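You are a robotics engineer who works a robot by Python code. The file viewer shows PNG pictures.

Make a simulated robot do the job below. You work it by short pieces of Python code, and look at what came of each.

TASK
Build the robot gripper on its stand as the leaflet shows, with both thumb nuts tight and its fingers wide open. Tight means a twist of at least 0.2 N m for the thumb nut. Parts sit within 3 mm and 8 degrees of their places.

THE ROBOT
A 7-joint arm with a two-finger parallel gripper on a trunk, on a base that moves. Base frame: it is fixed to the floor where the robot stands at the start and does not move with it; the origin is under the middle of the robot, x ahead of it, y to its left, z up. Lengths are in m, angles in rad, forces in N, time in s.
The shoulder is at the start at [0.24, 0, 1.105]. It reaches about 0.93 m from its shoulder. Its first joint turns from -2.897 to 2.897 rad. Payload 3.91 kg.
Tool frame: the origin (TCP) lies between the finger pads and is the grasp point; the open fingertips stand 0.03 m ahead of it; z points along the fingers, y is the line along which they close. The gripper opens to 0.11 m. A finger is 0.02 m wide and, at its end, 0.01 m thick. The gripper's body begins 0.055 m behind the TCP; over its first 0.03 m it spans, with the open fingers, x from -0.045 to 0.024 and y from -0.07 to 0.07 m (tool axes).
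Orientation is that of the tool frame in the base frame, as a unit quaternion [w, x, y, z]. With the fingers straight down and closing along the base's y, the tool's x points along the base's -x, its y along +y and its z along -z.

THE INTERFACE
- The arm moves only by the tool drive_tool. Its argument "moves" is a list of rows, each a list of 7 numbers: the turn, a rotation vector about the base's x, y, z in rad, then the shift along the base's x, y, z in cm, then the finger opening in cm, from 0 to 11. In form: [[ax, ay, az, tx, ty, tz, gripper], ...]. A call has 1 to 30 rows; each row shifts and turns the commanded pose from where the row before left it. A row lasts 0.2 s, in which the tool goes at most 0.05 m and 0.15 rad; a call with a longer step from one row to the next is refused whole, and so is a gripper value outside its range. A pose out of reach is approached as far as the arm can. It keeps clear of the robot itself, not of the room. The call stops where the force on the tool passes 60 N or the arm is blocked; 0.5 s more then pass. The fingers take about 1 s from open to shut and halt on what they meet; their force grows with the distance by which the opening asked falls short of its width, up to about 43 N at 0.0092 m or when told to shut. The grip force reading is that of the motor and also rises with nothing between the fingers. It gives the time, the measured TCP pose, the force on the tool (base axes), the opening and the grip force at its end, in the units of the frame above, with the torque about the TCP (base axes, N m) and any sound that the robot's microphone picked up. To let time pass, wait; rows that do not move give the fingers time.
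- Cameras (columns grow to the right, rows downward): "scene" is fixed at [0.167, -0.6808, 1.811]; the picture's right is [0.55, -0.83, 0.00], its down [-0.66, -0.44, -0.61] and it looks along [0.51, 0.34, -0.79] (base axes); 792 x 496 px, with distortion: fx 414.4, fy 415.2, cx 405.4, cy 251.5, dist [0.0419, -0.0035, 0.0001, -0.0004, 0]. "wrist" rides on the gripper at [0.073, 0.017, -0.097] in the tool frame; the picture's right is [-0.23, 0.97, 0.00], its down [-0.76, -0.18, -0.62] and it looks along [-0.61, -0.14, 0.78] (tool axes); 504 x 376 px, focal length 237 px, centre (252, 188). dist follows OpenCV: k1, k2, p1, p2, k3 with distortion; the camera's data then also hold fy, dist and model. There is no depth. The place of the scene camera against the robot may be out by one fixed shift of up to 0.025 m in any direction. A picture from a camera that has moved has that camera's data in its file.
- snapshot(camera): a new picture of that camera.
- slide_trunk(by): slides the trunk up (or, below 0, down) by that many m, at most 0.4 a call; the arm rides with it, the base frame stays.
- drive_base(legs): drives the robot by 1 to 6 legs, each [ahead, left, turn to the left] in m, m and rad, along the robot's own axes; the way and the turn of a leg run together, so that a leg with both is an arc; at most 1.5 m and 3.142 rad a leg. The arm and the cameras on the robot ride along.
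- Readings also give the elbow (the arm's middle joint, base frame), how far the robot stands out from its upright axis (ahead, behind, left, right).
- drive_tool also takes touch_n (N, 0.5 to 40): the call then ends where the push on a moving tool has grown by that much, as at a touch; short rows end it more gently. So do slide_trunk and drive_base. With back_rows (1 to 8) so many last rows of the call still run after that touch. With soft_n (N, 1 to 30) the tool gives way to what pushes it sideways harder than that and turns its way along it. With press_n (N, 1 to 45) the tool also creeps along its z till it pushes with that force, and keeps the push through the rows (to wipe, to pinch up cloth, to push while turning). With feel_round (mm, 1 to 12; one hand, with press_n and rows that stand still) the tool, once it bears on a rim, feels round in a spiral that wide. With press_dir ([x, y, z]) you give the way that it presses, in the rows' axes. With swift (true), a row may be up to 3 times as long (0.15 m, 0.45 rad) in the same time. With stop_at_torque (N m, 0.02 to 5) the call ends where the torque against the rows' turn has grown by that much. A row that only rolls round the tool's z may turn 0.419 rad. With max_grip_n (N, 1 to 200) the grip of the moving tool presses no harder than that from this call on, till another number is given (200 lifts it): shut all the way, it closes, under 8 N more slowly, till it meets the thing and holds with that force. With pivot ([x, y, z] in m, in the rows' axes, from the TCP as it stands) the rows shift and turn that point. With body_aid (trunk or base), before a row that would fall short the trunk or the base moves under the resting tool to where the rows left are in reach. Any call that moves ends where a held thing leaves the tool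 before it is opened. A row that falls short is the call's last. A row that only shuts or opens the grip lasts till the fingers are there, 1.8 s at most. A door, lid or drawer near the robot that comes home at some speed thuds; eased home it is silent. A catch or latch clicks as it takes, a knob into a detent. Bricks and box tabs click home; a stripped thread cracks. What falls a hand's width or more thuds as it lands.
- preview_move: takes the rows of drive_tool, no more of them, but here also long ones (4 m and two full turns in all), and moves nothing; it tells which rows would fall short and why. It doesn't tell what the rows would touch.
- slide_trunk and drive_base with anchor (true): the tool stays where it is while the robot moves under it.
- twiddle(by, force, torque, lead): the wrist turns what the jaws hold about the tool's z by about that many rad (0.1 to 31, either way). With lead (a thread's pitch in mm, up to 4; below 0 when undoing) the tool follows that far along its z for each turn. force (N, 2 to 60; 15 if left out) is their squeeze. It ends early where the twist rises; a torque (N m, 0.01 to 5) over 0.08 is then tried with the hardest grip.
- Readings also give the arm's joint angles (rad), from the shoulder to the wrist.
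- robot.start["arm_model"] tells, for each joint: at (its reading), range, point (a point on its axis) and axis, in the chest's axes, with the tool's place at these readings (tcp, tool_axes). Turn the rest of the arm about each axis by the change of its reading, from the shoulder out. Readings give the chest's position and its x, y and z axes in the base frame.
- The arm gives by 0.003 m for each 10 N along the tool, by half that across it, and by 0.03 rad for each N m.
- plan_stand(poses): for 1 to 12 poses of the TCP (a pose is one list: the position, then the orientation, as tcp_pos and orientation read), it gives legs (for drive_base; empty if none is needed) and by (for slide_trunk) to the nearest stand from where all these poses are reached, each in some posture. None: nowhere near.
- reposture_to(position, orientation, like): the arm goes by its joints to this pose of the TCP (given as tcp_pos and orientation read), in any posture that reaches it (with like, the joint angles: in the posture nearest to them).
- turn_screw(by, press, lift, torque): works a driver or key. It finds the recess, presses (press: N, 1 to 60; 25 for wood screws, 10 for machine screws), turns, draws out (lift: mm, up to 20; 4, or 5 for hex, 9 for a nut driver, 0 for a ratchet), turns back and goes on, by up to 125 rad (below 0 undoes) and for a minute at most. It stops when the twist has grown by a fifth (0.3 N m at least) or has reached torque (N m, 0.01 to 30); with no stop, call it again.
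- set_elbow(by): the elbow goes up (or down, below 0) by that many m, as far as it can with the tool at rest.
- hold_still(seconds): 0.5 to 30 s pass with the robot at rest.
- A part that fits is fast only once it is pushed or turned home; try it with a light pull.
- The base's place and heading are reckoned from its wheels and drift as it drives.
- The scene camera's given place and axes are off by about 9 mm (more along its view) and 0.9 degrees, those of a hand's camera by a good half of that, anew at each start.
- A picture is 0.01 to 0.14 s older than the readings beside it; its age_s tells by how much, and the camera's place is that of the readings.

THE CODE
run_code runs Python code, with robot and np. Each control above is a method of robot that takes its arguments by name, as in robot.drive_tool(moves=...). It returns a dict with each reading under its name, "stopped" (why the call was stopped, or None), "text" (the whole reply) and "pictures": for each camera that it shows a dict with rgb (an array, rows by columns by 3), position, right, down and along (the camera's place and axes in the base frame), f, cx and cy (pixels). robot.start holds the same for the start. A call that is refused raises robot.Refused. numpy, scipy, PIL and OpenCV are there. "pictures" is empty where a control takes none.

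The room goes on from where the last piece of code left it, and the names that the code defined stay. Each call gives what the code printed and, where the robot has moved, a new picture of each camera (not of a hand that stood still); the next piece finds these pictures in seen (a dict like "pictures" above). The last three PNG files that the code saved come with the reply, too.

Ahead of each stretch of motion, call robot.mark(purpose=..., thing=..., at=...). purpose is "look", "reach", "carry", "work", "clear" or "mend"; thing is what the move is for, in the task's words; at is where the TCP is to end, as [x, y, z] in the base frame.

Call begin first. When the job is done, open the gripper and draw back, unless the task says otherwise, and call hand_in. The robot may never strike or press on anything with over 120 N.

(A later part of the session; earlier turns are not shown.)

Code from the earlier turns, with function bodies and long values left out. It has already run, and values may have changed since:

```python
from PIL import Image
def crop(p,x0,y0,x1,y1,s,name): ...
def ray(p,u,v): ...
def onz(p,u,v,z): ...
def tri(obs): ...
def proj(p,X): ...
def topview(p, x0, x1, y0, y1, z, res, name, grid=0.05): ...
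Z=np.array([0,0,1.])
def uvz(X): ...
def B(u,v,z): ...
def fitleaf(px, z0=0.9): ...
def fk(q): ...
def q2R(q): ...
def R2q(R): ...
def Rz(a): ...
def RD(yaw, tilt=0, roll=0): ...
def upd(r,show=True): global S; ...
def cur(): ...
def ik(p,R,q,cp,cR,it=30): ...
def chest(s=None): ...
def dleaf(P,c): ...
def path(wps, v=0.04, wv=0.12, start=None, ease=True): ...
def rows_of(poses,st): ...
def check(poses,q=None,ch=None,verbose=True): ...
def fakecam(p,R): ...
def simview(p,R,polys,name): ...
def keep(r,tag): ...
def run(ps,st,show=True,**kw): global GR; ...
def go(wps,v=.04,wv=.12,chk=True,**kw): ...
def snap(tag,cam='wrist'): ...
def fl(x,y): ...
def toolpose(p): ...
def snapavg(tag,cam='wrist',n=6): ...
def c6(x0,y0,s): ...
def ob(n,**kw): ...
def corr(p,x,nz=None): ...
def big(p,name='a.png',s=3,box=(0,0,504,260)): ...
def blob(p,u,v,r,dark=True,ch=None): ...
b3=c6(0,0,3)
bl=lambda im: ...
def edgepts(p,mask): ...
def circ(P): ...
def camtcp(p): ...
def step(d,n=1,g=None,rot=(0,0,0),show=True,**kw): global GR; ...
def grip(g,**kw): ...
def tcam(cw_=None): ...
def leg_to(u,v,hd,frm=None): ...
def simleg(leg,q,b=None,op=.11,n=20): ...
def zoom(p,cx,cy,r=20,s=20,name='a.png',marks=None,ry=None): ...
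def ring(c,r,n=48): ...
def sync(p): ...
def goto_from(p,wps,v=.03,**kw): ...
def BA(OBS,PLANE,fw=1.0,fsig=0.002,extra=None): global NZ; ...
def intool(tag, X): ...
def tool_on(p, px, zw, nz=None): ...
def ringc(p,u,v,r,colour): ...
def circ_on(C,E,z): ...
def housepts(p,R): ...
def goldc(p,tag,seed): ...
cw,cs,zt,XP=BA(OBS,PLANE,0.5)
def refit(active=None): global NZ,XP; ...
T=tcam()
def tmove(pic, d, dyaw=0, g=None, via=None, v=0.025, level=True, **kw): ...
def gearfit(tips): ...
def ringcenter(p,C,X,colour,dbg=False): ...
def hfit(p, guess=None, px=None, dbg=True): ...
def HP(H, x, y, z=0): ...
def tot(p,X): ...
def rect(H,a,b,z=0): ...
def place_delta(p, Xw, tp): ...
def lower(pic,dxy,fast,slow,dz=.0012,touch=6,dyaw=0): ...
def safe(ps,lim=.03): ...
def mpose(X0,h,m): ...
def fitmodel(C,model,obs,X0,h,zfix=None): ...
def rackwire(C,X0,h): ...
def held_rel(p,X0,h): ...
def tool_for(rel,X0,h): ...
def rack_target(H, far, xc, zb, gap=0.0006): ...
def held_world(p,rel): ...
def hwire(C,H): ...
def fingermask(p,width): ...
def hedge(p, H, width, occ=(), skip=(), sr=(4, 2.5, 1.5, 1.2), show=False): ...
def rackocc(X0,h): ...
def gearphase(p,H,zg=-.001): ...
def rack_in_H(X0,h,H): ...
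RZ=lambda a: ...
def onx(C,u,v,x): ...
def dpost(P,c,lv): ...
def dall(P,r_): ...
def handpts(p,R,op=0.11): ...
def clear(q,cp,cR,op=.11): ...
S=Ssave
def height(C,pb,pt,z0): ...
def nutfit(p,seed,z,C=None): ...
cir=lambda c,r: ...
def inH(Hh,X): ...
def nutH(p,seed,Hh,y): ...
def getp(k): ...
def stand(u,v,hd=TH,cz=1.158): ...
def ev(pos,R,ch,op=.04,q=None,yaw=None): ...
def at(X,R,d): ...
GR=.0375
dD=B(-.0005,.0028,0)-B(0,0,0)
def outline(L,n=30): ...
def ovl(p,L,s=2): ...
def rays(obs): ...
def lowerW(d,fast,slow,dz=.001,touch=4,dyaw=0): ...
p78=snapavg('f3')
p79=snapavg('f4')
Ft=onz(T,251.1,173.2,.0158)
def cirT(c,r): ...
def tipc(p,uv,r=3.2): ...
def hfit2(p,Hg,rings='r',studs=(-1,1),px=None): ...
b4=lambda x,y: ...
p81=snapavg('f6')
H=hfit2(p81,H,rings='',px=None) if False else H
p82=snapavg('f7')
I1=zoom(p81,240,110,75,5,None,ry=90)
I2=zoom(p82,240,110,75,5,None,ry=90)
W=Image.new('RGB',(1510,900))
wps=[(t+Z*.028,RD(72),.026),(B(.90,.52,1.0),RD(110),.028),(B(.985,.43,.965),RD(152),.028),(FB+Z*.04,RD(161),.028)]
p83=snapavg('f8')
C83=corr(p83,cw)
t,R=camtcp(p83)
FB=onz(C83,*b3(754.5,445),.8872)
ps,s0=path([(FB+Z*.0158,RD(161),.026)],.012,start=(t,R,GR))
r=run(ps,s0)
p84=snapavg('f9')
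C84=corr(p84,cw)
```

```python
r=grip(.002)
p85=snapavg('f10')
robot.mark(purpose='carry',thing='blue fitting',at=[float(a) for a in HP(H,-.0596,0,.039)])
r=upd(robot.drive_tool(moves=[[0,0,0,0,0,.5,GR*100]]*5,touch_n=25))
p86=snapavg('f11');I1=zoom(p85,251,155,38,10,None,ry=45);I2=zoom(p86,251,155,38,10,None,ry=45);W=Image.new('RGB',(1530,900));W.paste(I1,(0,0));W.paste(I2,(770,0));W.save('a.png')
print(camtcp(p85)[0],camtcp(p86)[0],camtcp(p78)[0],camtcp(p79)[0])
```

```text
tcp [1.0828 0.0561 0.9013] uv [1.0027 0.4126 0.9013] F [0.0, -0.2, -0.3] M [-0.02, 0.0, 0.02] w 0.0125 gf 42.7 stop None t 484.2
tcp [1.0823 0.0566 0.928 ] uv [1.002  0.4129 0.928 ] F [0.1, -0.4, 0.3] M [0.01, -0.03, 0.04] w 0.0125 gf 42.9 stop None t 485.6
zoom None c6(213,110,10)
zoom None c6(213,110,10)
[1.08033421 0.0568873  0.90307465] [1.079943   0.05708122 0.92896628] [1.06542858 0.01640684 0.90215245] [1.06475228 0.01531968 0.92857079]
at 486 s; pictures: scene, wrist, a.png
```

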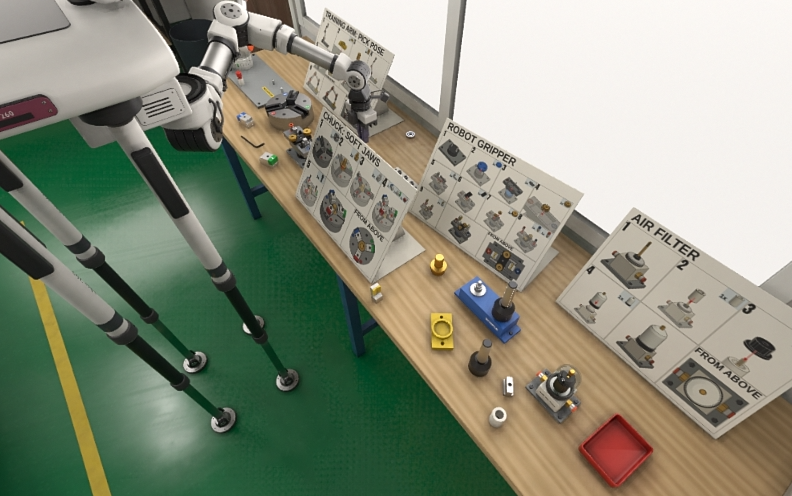

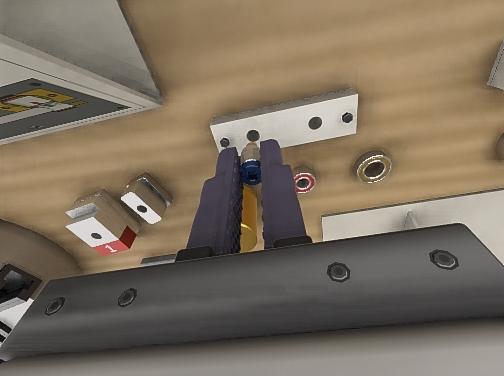

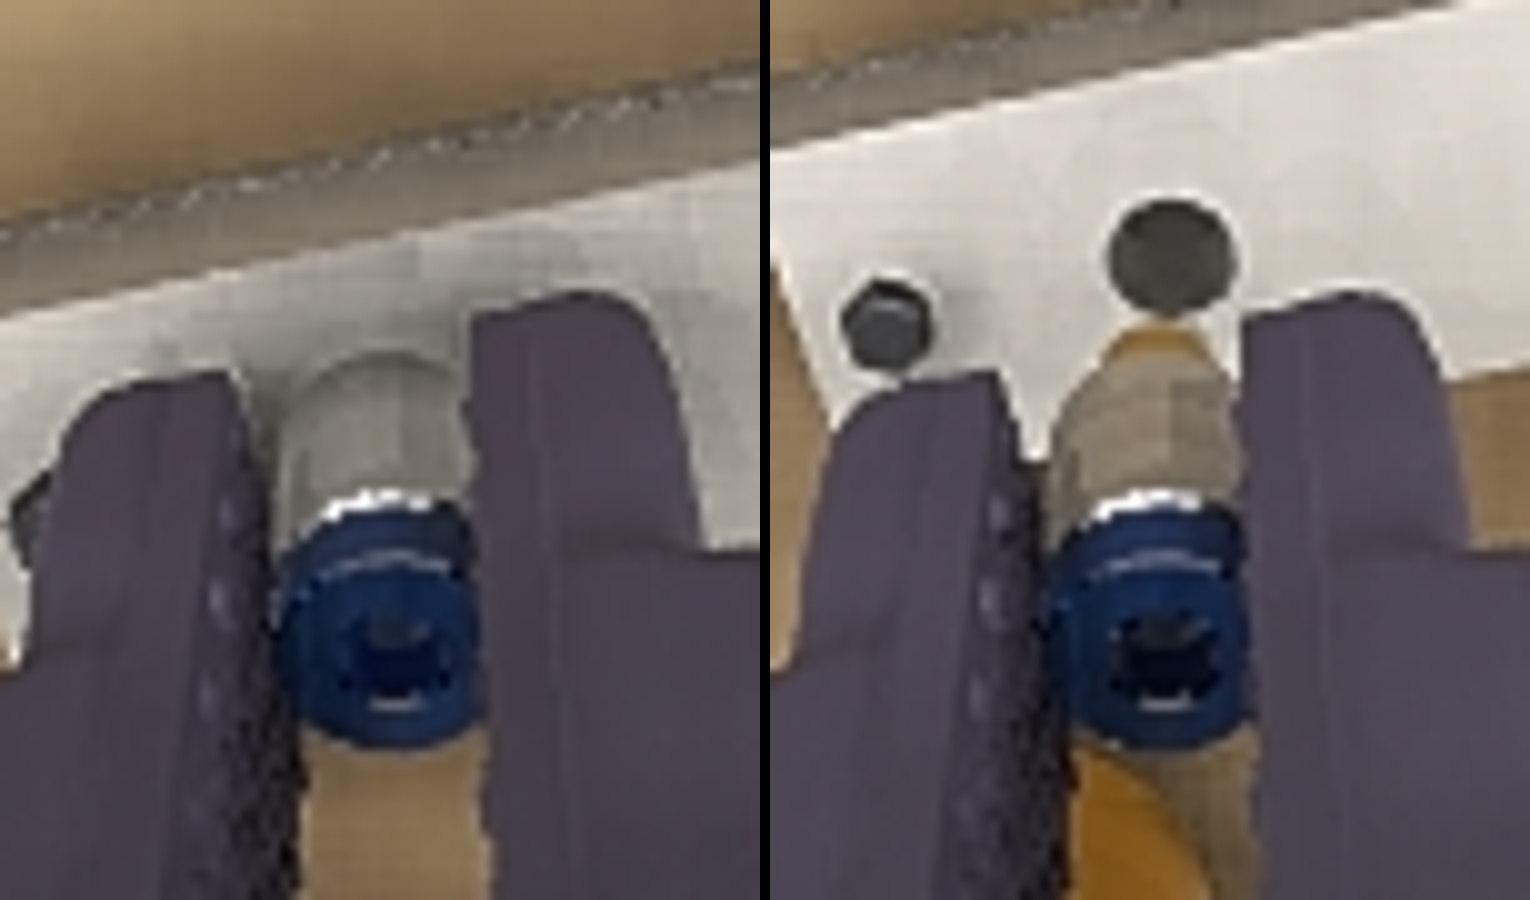

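```python
Ft2=np.array([-.0021,.0002,.016]);Ftip2=Ft2+[0,0,.033]
port=HP(H,-.0596,0);Rp=RD(250)
pre=port+Z*.018-Rp@Ftip2
wps=[(B(.985,.425,.97),RD(175),GR),(B(.90,.462,1.0),RD(220),GR),(pre,Rp,GR)]
ps,s0=path(wps,.035,.13);ps.append(ps[-1]);q=check(ps);safe(ps,.025);r=run(ps,s0)
p87=snapavg('f12');big(p87,box=(100,0,400,250),s=4)
```

```text
14 rows; clear {'upper': (0.249, 'chuck'), 'elbow': (0.265, 'chuckbody'), 'fore': (0.081, 'chuck'), 'wrist': (0.042, 'chuck'), 'hand': (0.038, 'gold')} ikerr 0.0001 lim 0.00 q [-1.4   2.16  1.69  2.45  1.24  1.06 -2.48] elbow uv [0.6  0.69 1.36]
tcp [0.9287 0.1619 0.9872] uv [0.8222 0.4612 0.9872] F [-0.3, -0.2, -0.2] M [0.0, 0.04, 0.01] w 0.0125 gf 43.0 stop None t 488.9
at 489 s; pictures: scene, wrist, a.png
```

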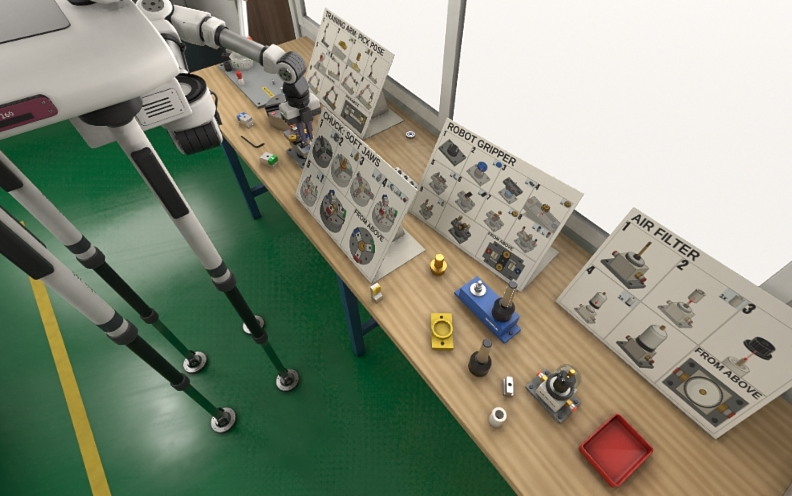

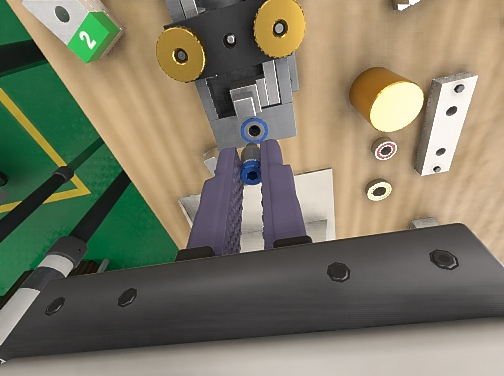

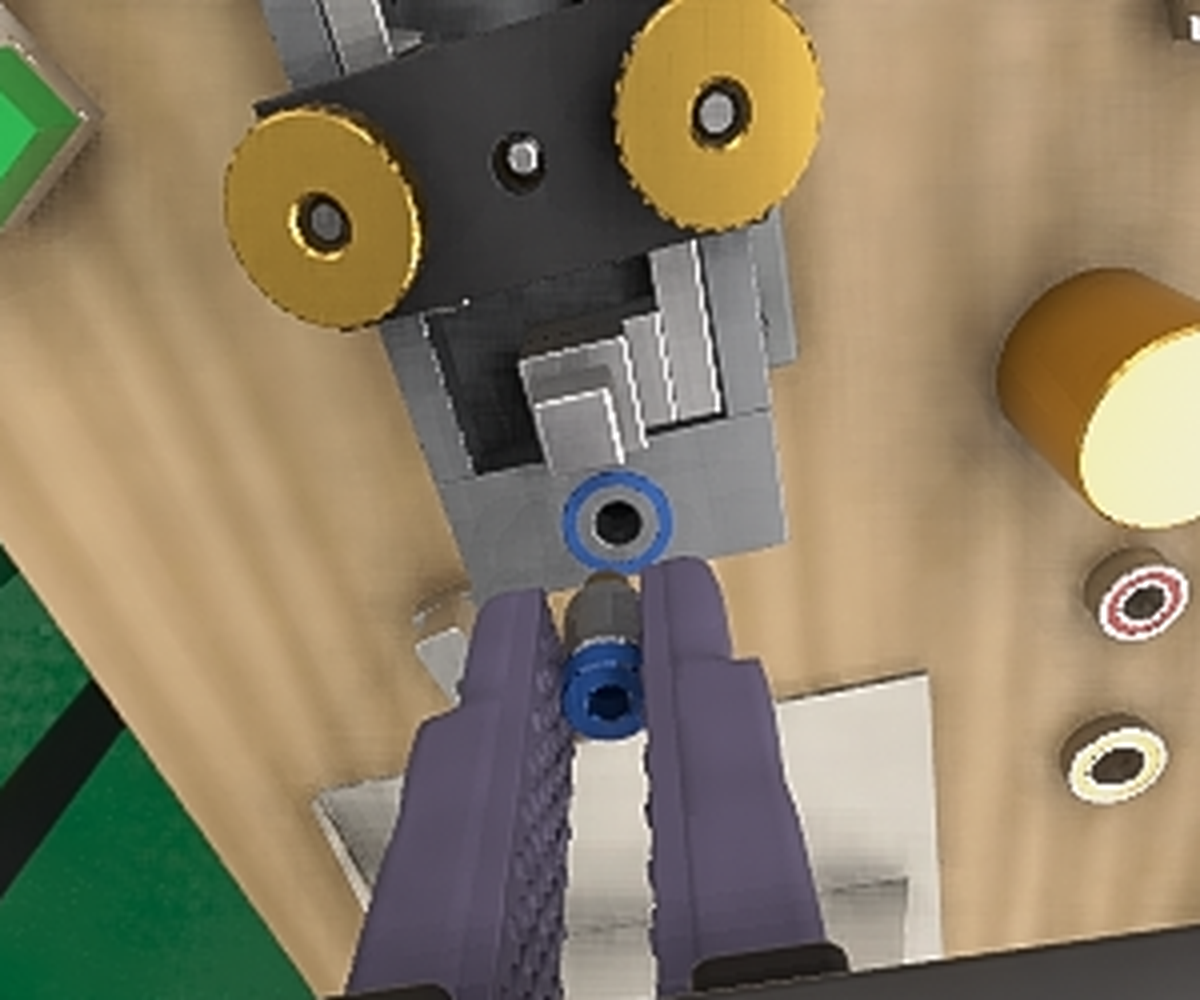

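```python
H=hfit2(p87,H,rings='b',px=[b4(325,221),b4(717,113)])
C87=corr(p87,cw);P=onz(C87,*ringcenter(p87,C87,HP(H,-.0596,0),'b'),H[0][2]);print(tot(p87,P).round(4),Ftip2,S['joint angles'])
t,R=camtcp(p87);d=P-(t+R@Ftip2);print(d,R[:,2])
r=step([d[0],d[1],d[2]+.004],3);r=step([0,0,0],1)
p88=snapavg('f13');big(p88,box=(100,0,400,250),s=4)
H=hfit2(p88,H,rings='b');t,R=camtcp(p88);print(inH(H,t+R@Ftip2).round(4))
```

```text
b 69 0.00875 8e-05
housing [0.8231 0.5204 0.9197] hd 70.25 res [ 0.11  0.09  0.02 -0.11 -0.09  0.04]
[0.0001 0.002  0.0687] [-0.0021  0.0002  0.049 ] [-1.424, 1.881, 1.573, 2.45, 1.375, 1.333, -2.557]
[ 0.00253841  0.00156381 -0.01964501] [ 0.00279153  0.00494484 -0.99998388]
tcp [0.9311 0.1634 0.971 ] uv [0.824  0.4634 0.971 ] F [-0.5, -0.8, 0.6] M [0.03, 0.02, -0.02] w 0.0125 gf 42.8 stop None t 489.8
tcp [0.931  0.1634 0.9712] uv [0.8239 0.4634 0.9712] F [0.2, 0.0, -0.3] M [-0.02, -0.01, 0.01] w 0.0125 gf 43.4 stop None t 490.1
b 37 0.00876 0.00014
housing [0.8228 0.5208 0.9198] hd 70.18 res [ 0.17 -0.04 -0.08 -0.1  -0.04  0.12]
[-0.0599 -0.0002  0.0029]
at 490 s; pictures: scene, wrist, a.png
```

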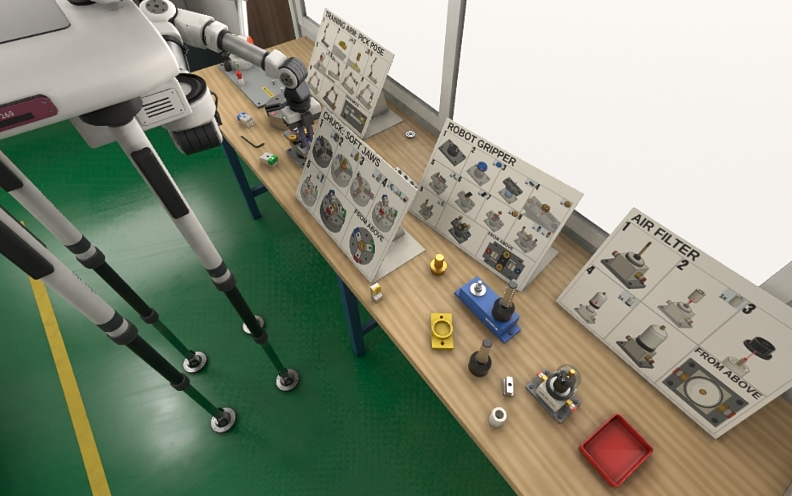

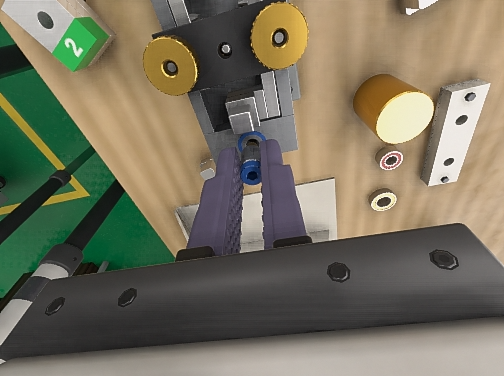

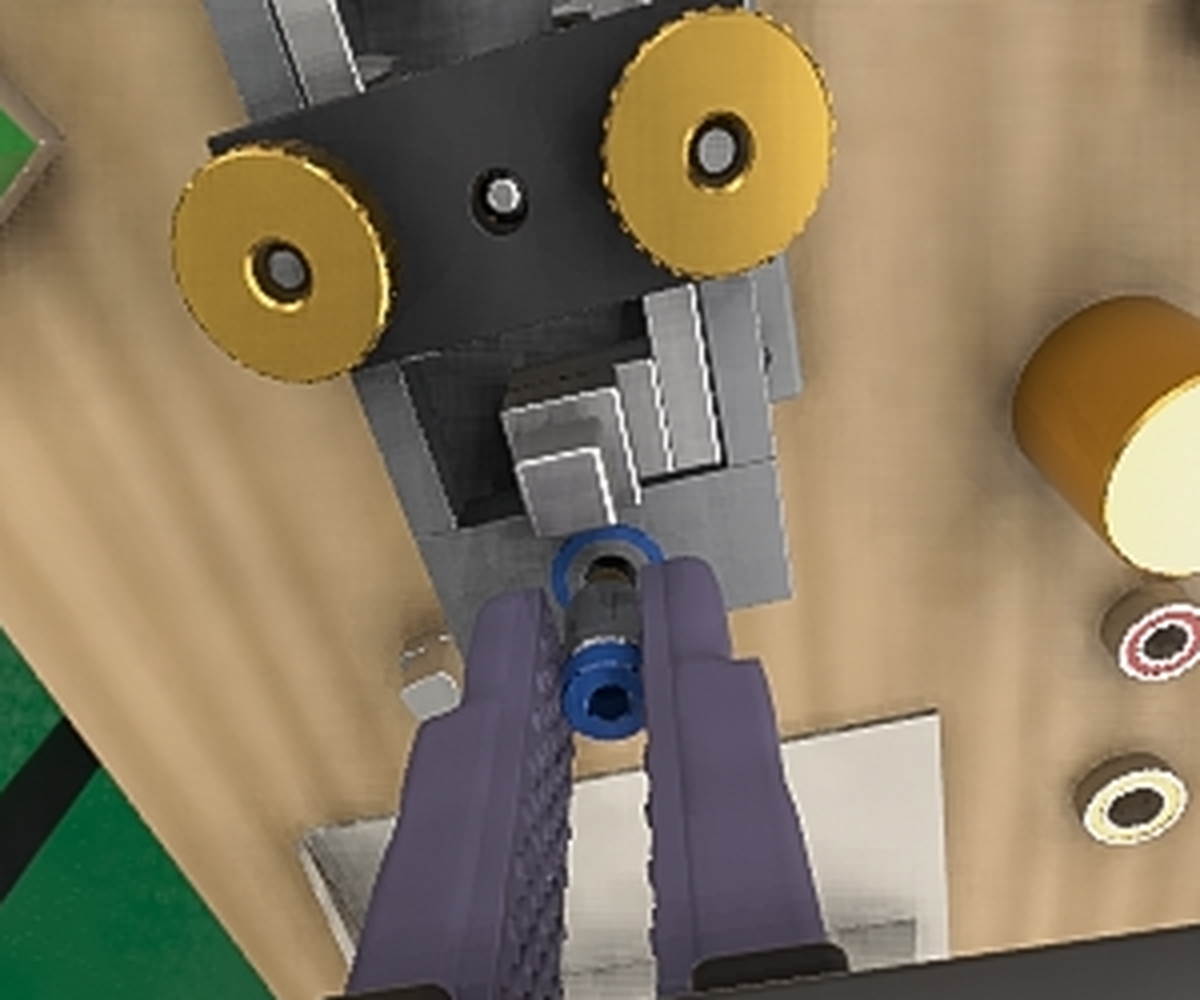

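```python
d=HP(H,-.0596,0)-(t+R@Ftip2)
r=lowerW(d*.6,.0015,.0135,dz=.0015,touch=4)
p89=snapavg('f14');big(p89,box=(100,0,400,250),s=4)
t,R=camtcp(p89);print(inH(H,t+R@Ftip2).round(4))
```

```text
tcp [0.931  0.1642 0.9575] uv [0.8236 0.4641 0.9575] F [-1.0, -0.9, -2.6] M [-0.08, 0.03, 0.06] w 0.0125 gf 42.9 stop stopped in row 10: the force on the tool changed by as much as was asked; the commanded pose now lies on the row's line, as far along as the tool got t 492.7
clock: 492.7
tcp_pos: [0.931, 0.1642, 0.9575]
orientation: [0.002, 0.82, 0.572, 0.0]
wrist_force: [-1.0, -0.9, -2.6]
moment: [-0.08, 0.03, 0.06]
grip_width: 0.0125
grip_force: 42.9
joint angles: [-1.401, 1.848, 1.67, 2.447, 1.466, 1.293, -2.571]
elbow: [0.8227, 0.4977, 1.2571]
joints allow a turn about the tool's z of: [5.585, -0.349]
trunk travel left (down, up): [-0.677, 0.006]
robot x, y, heading: [0.3931, 0.2849, -0.338]
stands out: [0.603, 0.34, 0.411, 0.34]
chest position: [0.5284, 0.2415, 1.1615]
chest axes: [[0.9445, -0.3286, 0.0], [0.3286, 0.9445, 0.0001], [0.0, -0.0001, 1.0]]
heard: snap
stopped in row 10: the force on the tool changed by as much as was asked; the commanded pose now lies on the row's line, as far along as the tool got
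[-0.0603  0.0014 -0.0105]
at 493 s; pictures: scene, wrist, a.png
```

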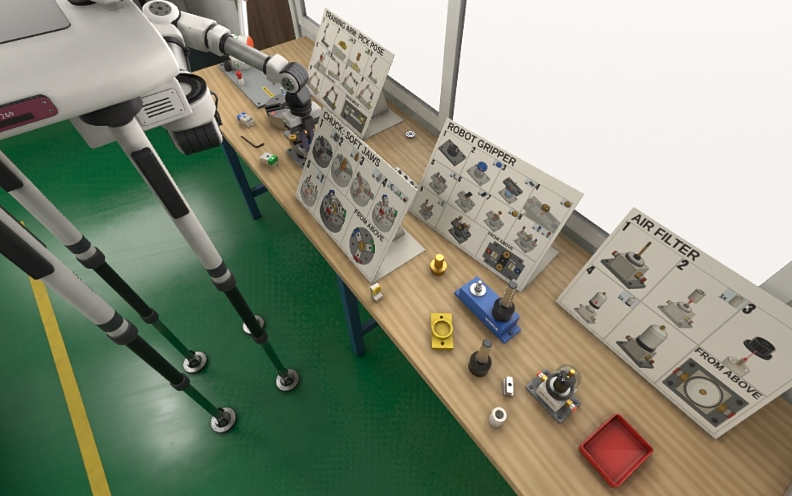

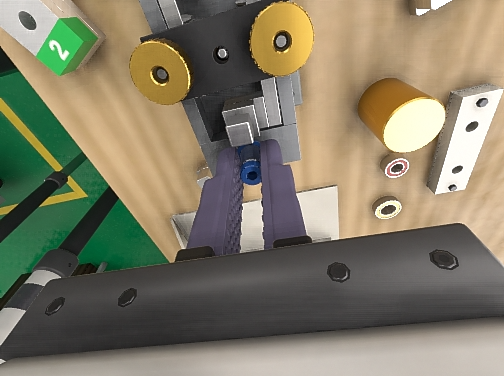

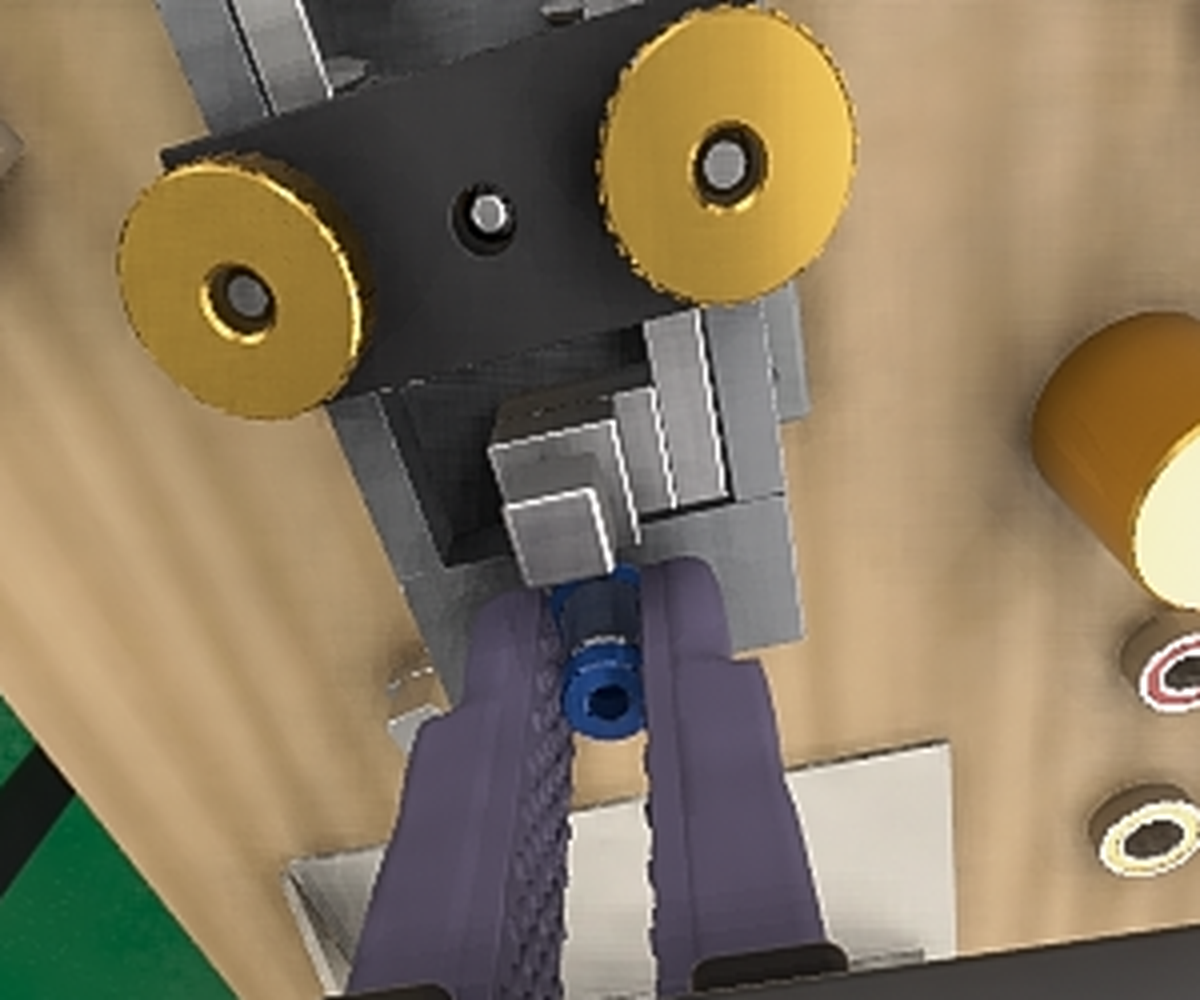

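```python
robot.mark(purpose='work',thing='blue fitting',at=[float(a) for a in cur()[0]])
r=upd(robot.drive_tool(moves=[[0,0,0,0,0,.02,GR*100]]*2+[[0,0,0,0,0,0,GR*100]]*3));print([l for l in r['text'].split('\n') if 'force' in l or 'heard' in l])
b_=(XP['A_rFt1']+XP['A_rFt2'])/2+dD;hF=np.radians(-82);eF=np.array([np.cos(hF),np.sin(hF),0])
G2=b_+eF*.007;G2[2]=.905-.010
t,R=cur()
for tilt in (-12,-18,-25):
    Rg=RD(98,tilt);g=G2-Rg[:,2]*.02;pre=g-Rg[:,2]*.05
    wps=[(t+Z*.03,RD(248),.026),(B(.92,.46,1.01),RD(205,0),.03),(B(1.03,.36,1.02),RD(150,tilt*.5),.04),(B(1.13,.25,1.0),RD(108,tilt),.04),(pre,Rg,.04),(g,Rg,.04)]
    ps,s0=path(wps,.035,.13,start=(t,R,.026));print(tilt);check(ps)
```

```text
tcp [0.931  0.1644 0.9577] uv [0.8235 0.4643 0.9577] F [-2.0, -2.3, -2.4] M [-0.19, 0.01, 0.03] w 0.0125 gf 43.1 stop None t 493.8
['wrist_force: [-2.0, -2.3, -2.4]', 'mean force: [-1.22, -3.11, -2.87]', 'grip_force: 43.1']
-12
26 rows; clear {'upper': (0.026, 'chuck'), 'elbow': (-0.019, 'chuck'), 'fore': (0.043, 'chuck'), 'wrist': (0.044, 'chuck'), 'hand': (0.045, 'grip')} ikerr 0.0001 lim 0.12 q [-0.1   1.51  1.6   0.79  1.51  1.32  0.42] elbow uv [0.88 0.41 1.14]
-18
26 rows; clear {'upper': (0.052, 'chuck'), 'elbow': (0.004, 'chuck'), 'fore': (0.059, 'chuck'), 'wrist': (0.044, 'chuck'), 'hand': (0.05, 'chuck')} ikerr 0.0000 lim 0.12 q [-0.19  1.49  1.57  0.92  1.52  1.22  0.39] elbow uv [0.88 0.44 1.13]
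-25
26 rows; clear {'upper': (0.078, 'chuck'), 'elbow': (0.031, 'chuck'), 'fore': (0.076, 'chuck'), 'wrist': (0.044, 'chuck'), 'hand': (0.05, 'chuck')} ikerr 0.0000 lim 0.12 q [-0.28  1.45  1.56  1.04  1.52  1.11  0.38] elbow uv [0.87 0.47 1.12]
at 494 s; pictures: scene, wrist
```

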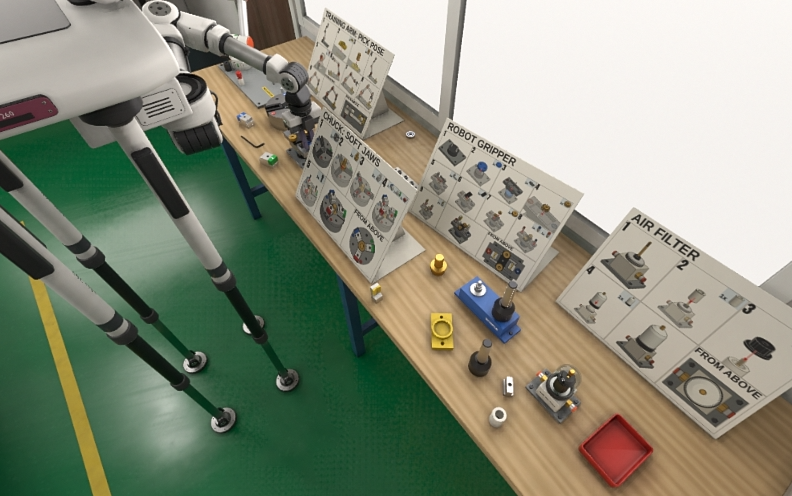

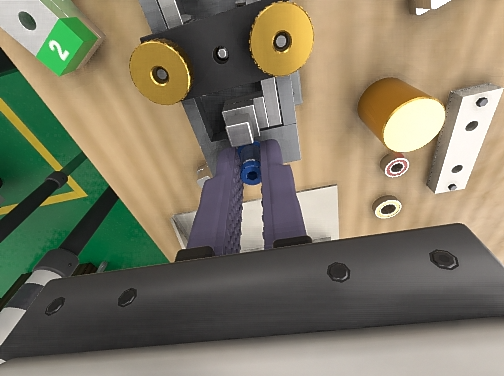

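```python
robot.mark(purpose='clear',thing='blue fitting',at=[float(a) for a in cur()[0]+Z*.03])
r=grip(.026)
t,R=cur();tilt=-28
Rg=RD(98,tilt);g=G2-Rg[:,2]*.02;pre=g-Rg[:,2]*.06
robot.mark(purpose='reach',thing='finger',at=[float(a) for a in g])
wps=[(t+Z*.03,RD(248),.026),(B(.92,.46,1.01),RD(205,0),.03),(B(1.03,.36,1.02),RD(150,tilt*.5),.04),(B(1.125,.255,1.0),RD(107,tilt),.04),(pre,Rg,.04)]
ps,s0=path(wps,.035,.13);ps.append(ps[-1]);check(ps);safe(ps,.035)
r=run(ps,s0);print(r['joint angles'],uvz(r['elbow']))
check([(g,Rg,.04)])
p90=snapavg('k1');big(p90,box=(0,0,504,300))
```

```text
tcp [0.9311 0.1642 0.9575] uv [0.8237 0.4642 0.9575] F [0.3, -0.5, -0.2] M [0.01, -0.03, 0.02] w 0.0258 gf 0.1 stop None t 495.0
26 rows; clear {'upper': (0.119, 'chuck'), 'elbow': (0.077, 'chuck'), 'fore': (0.075, 'chuck'), 'wrist': (0.044, 'chuck'), 'hand': (0.05, 'chuck')} ikerr 0.0000 lim 0.12 q [-0.41  1.51  1.52  1.21  1.49  1.13  0.33] elbow uv [0.86 0.51 1.14]
tcp [ 1.1815 -0.2058  0.9672] uv [1.1828 0.1983 0.9672] F [-0.7, 0.3, 0.0] M [-0.03, 0.02, 0.0] w 0.0395 gf 0.0 stop None t 500.6
[-0.415, 1.511, 1.524, 1.218, 1.491, 1.117, 0.332] [0.85964228 0.51741733 1.1419    ]
1 rows; clear {'upper': (0.087, 'chuck'), 'elbow': (0.041, 'chuck'), 'fore': (0.082, 'chuck'), 'wrist': (0.09, 'grip'), 'hand': (0.077, 'grip')} ikerr 0.0001 lim 0.72 q [-0.31  1.44  1.56  1.08  1.52  1.06  0.38] elbow uv [0.87 0.48 1.12]
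at 501 s; pictures: scene, wrist, a.png
```

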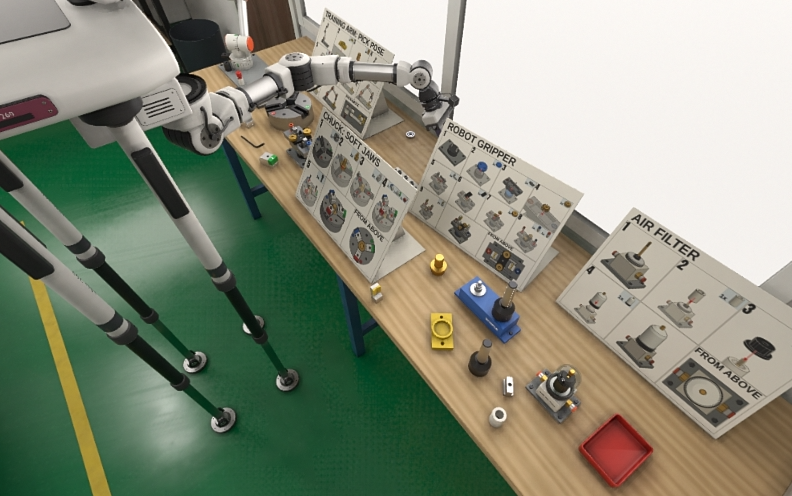

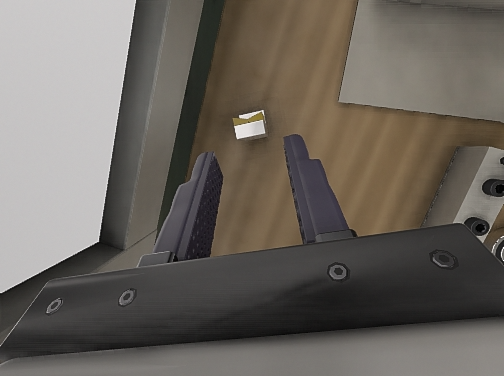

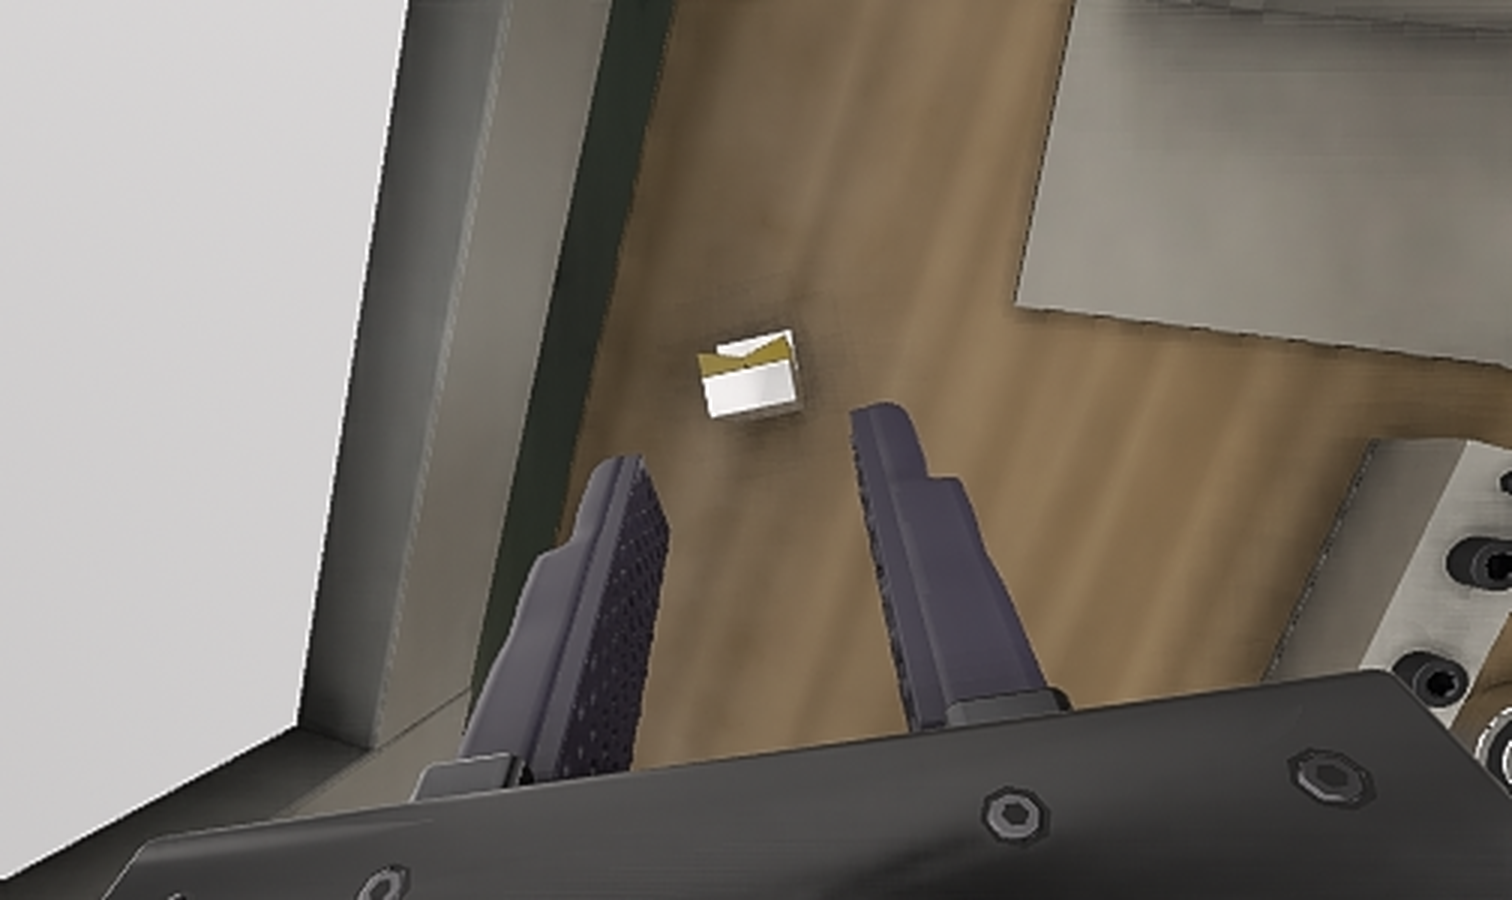

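```python
C90=corr(p90,cw)
FM=dict(tbL=(-.011,.011,.0554),tbR=(-.011,-.011,.0554),tfL=(-.0013,.011,.0554),tfR=(-.0013,-.011,.0554),pL=(.0047,.011,.0554),pR=(.0047,-.011,.0554),sL=(.011,.011,.02),sR=(.011,-.011,.02),bfL=(.011,.011,0),bfR=(.011,-.011,0),bbL=(-.011,.011,0),bbR=(-.011,-.011,0))
def fwire(C,X,h,R=None):
    P=(lambda n:proj(C,(X+np.array([FM[k] for k in n])@(Rz(h) if R is None else R).T)))
    return [P(['tbL','tbR','tfR','tfL','tbL']),P(['tfL','pL','pR','tfR']),P(['sL','sR','bfR','bfL','sL']),P(['tbL','bbL','bbR','tbR']),P(['bbL','bfL']),P(['bbR','bfR'])]
X2=b_+eF*.011;X2[2]=.85
I1=zoom(p90,250,124,24,16,None);I2=zoom(p90,250,124,24,16,None,fwire(C90,X2,hF));W=Image.new('RGB',(1540,768));W.paste(I1,(0,0));W.paste(I2,(772,0));W.save('a.png')
```

```text
zoom None c6(226,100,16)
zoom None c6(226,100,16)
at 501 s; pictures: a.png
```

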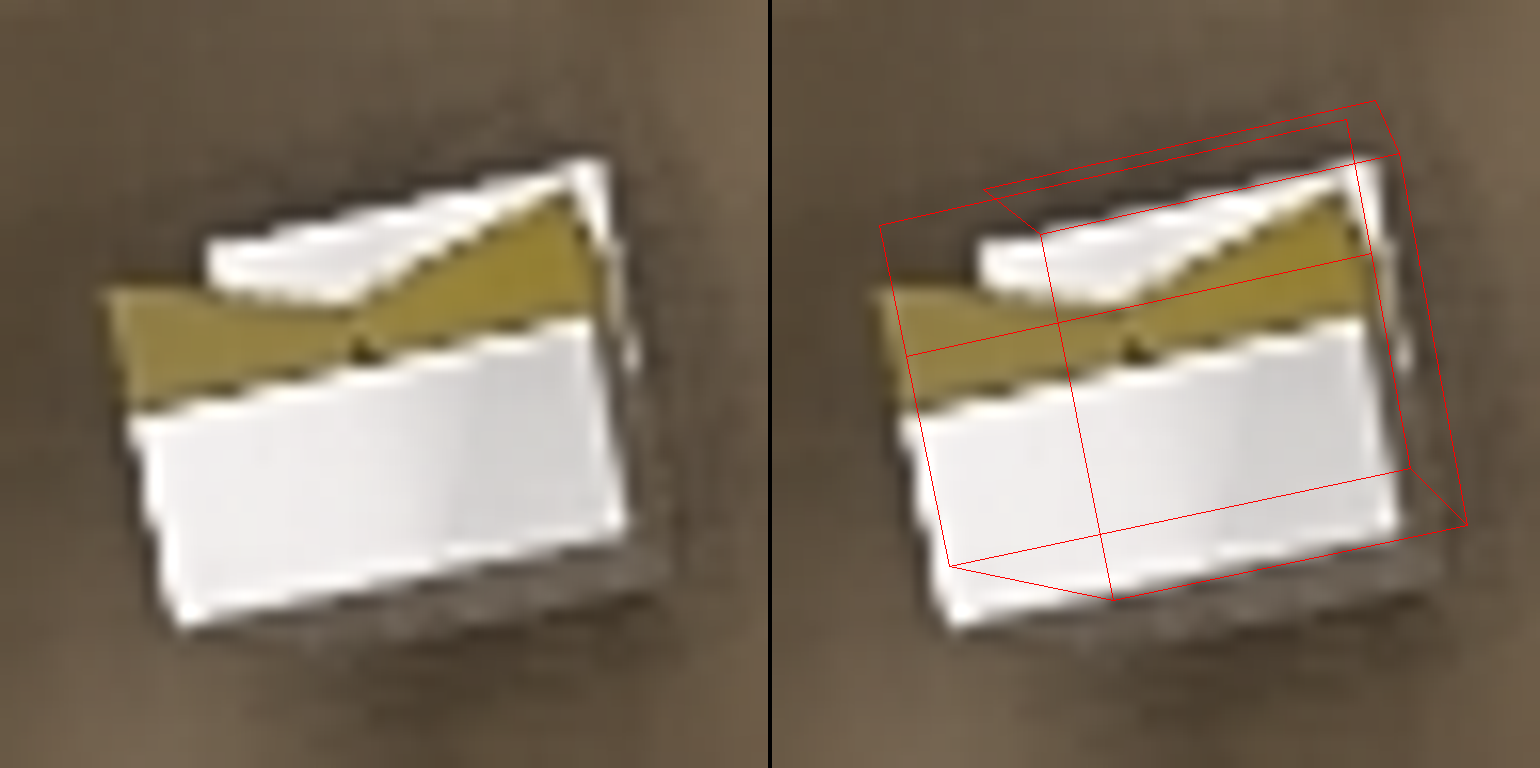

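```python
FMm={k:np.array(v)*1000 for k,v in FM.items()}
c=c6(226,100,16)
obs=dict(tbL=c(175,632),tbR=c(630,533),tfL=c(128,417),tfR=c(588,315),pL=c(101,287),pR=c(568,188),sL=c(204,240),sR=c(606,155))
X2,h2=fitmodel(C90,FMm,obs,X2,hF,zfix=.85)
print({k:(proj(C90,mpose(X2,h2,FMm[k]))[0]-obs[k]).round(2) for k in obs})
Rg=RD(np.degrees(h2)+180,-28);G2=X2+Rz(h2)@[-.0035,0,.0445];g=G2-Rg[:,2]*.019
t,R=camtcp(p90);print(tot(p90,G2).round(4))
ps,s0=path([(g-Rg[:,2]*.025,Rg,.038),(g,Rg,.038)],.015,start=(t,R,GR));ps.append(ps[-1]);check(ps)
```

```text
fit [1.2021 0.1634 0.8501] hd -82.23 rms 0.19
{'tbL': array([-0.28, -0.29]), 'tbR': array([ 0.05, -0.04]), 'tfL': array([0.03, 0.1 ]), 'tfR': array([0.26, 0.25]), 'pL': array([0.07, 0.04]), 'pR': array([-0.01, -0.19]), 'sL': array([0.2 , 0.11]), 'sR': array([-0.47,  0.01])}
[-0.0019 -0.0013  0.0819]
7 rows; clear {'upper': (0.088, 'chuck'), 'elbow': (0.042, 'chuck'), 'fore': (0.083, 'chuck'), 'wrist': (0.091, 'grip'), 'hand': (0.073, 'grip')} ikerr 0.0001 lim 0.66 q [-0.32  1.44  1.56  1.08  1.51  1.06  0.39] elbow uv [0.87 0.48 1.11]
at 501 s; pictures: none, as the robot has not moved
```

```python
r=run(ps,s0);print(r['joint angles'],uvz(r['elbow']))
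p91=snapavg('k2');C91=corr(p91,cw)
I1=zoom(p91,250,165,48,8,None);I2=zoom(p91,250,165,48,8,None,fwire(C91,X2,h2));W=Image.new('RGB',(1540,768));W.paste(I1,(0,0));W.paste(I2,(772,0));W.save('a.png')
```

```text
tcp [ 1.187  -0.2349  0.9112] uv [1.1976 0.1727 0.9112] F [-0.2, -0.1, -0.1] M [0.0, 0.01, 0.0] w 0.0377 gf 0.0 stop None t 502.2
[-0.305, 1.442, 1.557, 1.059, 1.504, 1.07, 0.393] [0.86887412 0.48006291 1.1178    ]
zoom None c6(202,117,8)
zoom None c6(202,117,8)
at 502 s; pictures: scene, wrist, a.png
```

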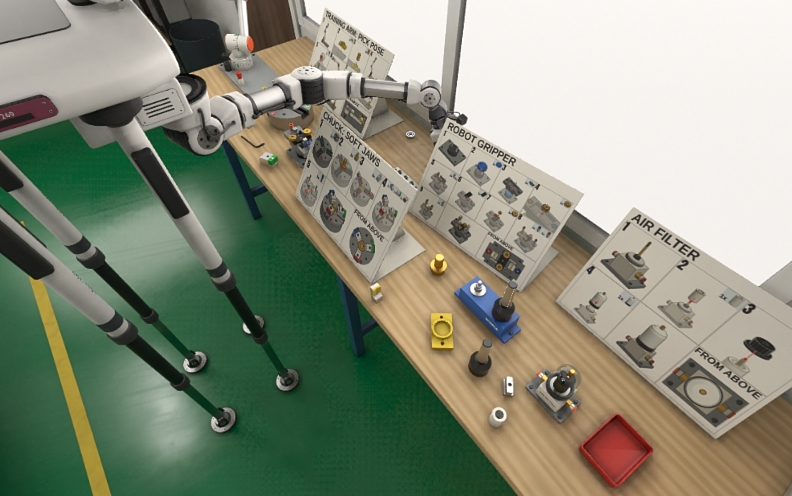

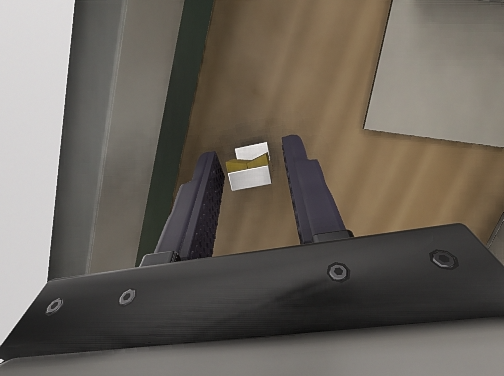

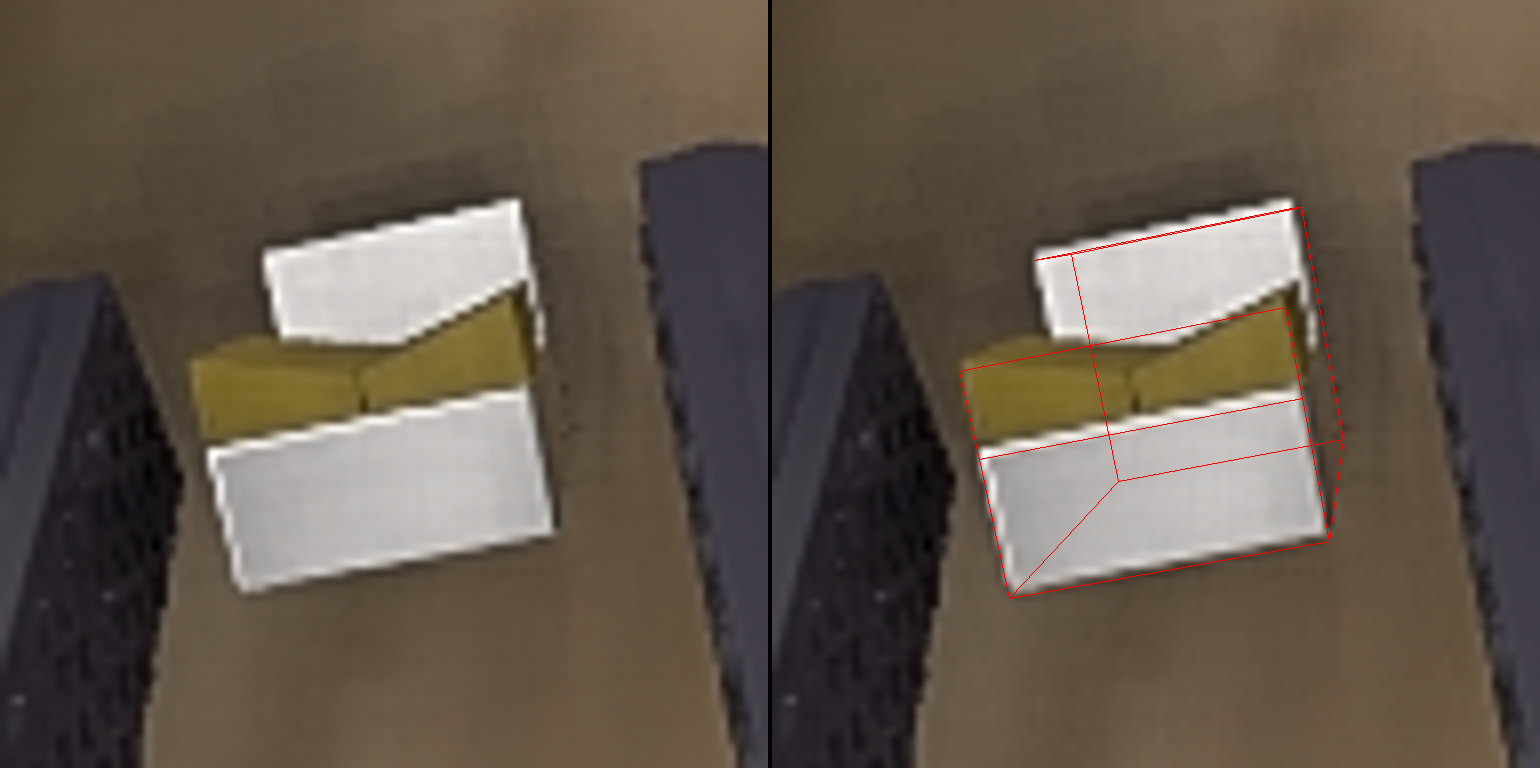

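```python
r=grip(.008)
p92=snapavg('k3');C92=corr(p92,cw)
I1=zoom(p92,250,165,32,12,None);I2=zoom(p92,250,165,32,12,None,fwire(C92,X2,h2));W=Image.new('RGB',(1540,768));W.paste(I1,(0,0));W.paste(I2,(772,0));W.save('a.png')
```

```text
tcp [ 1.1887 -0.2342  0.9135] uv [1.199  0.1739 0.9135] F [0.0, -0.2, 0.5] M [-0.03, 0.0, 0.04] w 0.021 gf 43.5 stop None t 503.1
zoom None c6(218,133,12)
zoom None c6(218,133,12)
at 503 s; pictures: scene, wrist, a.png
```

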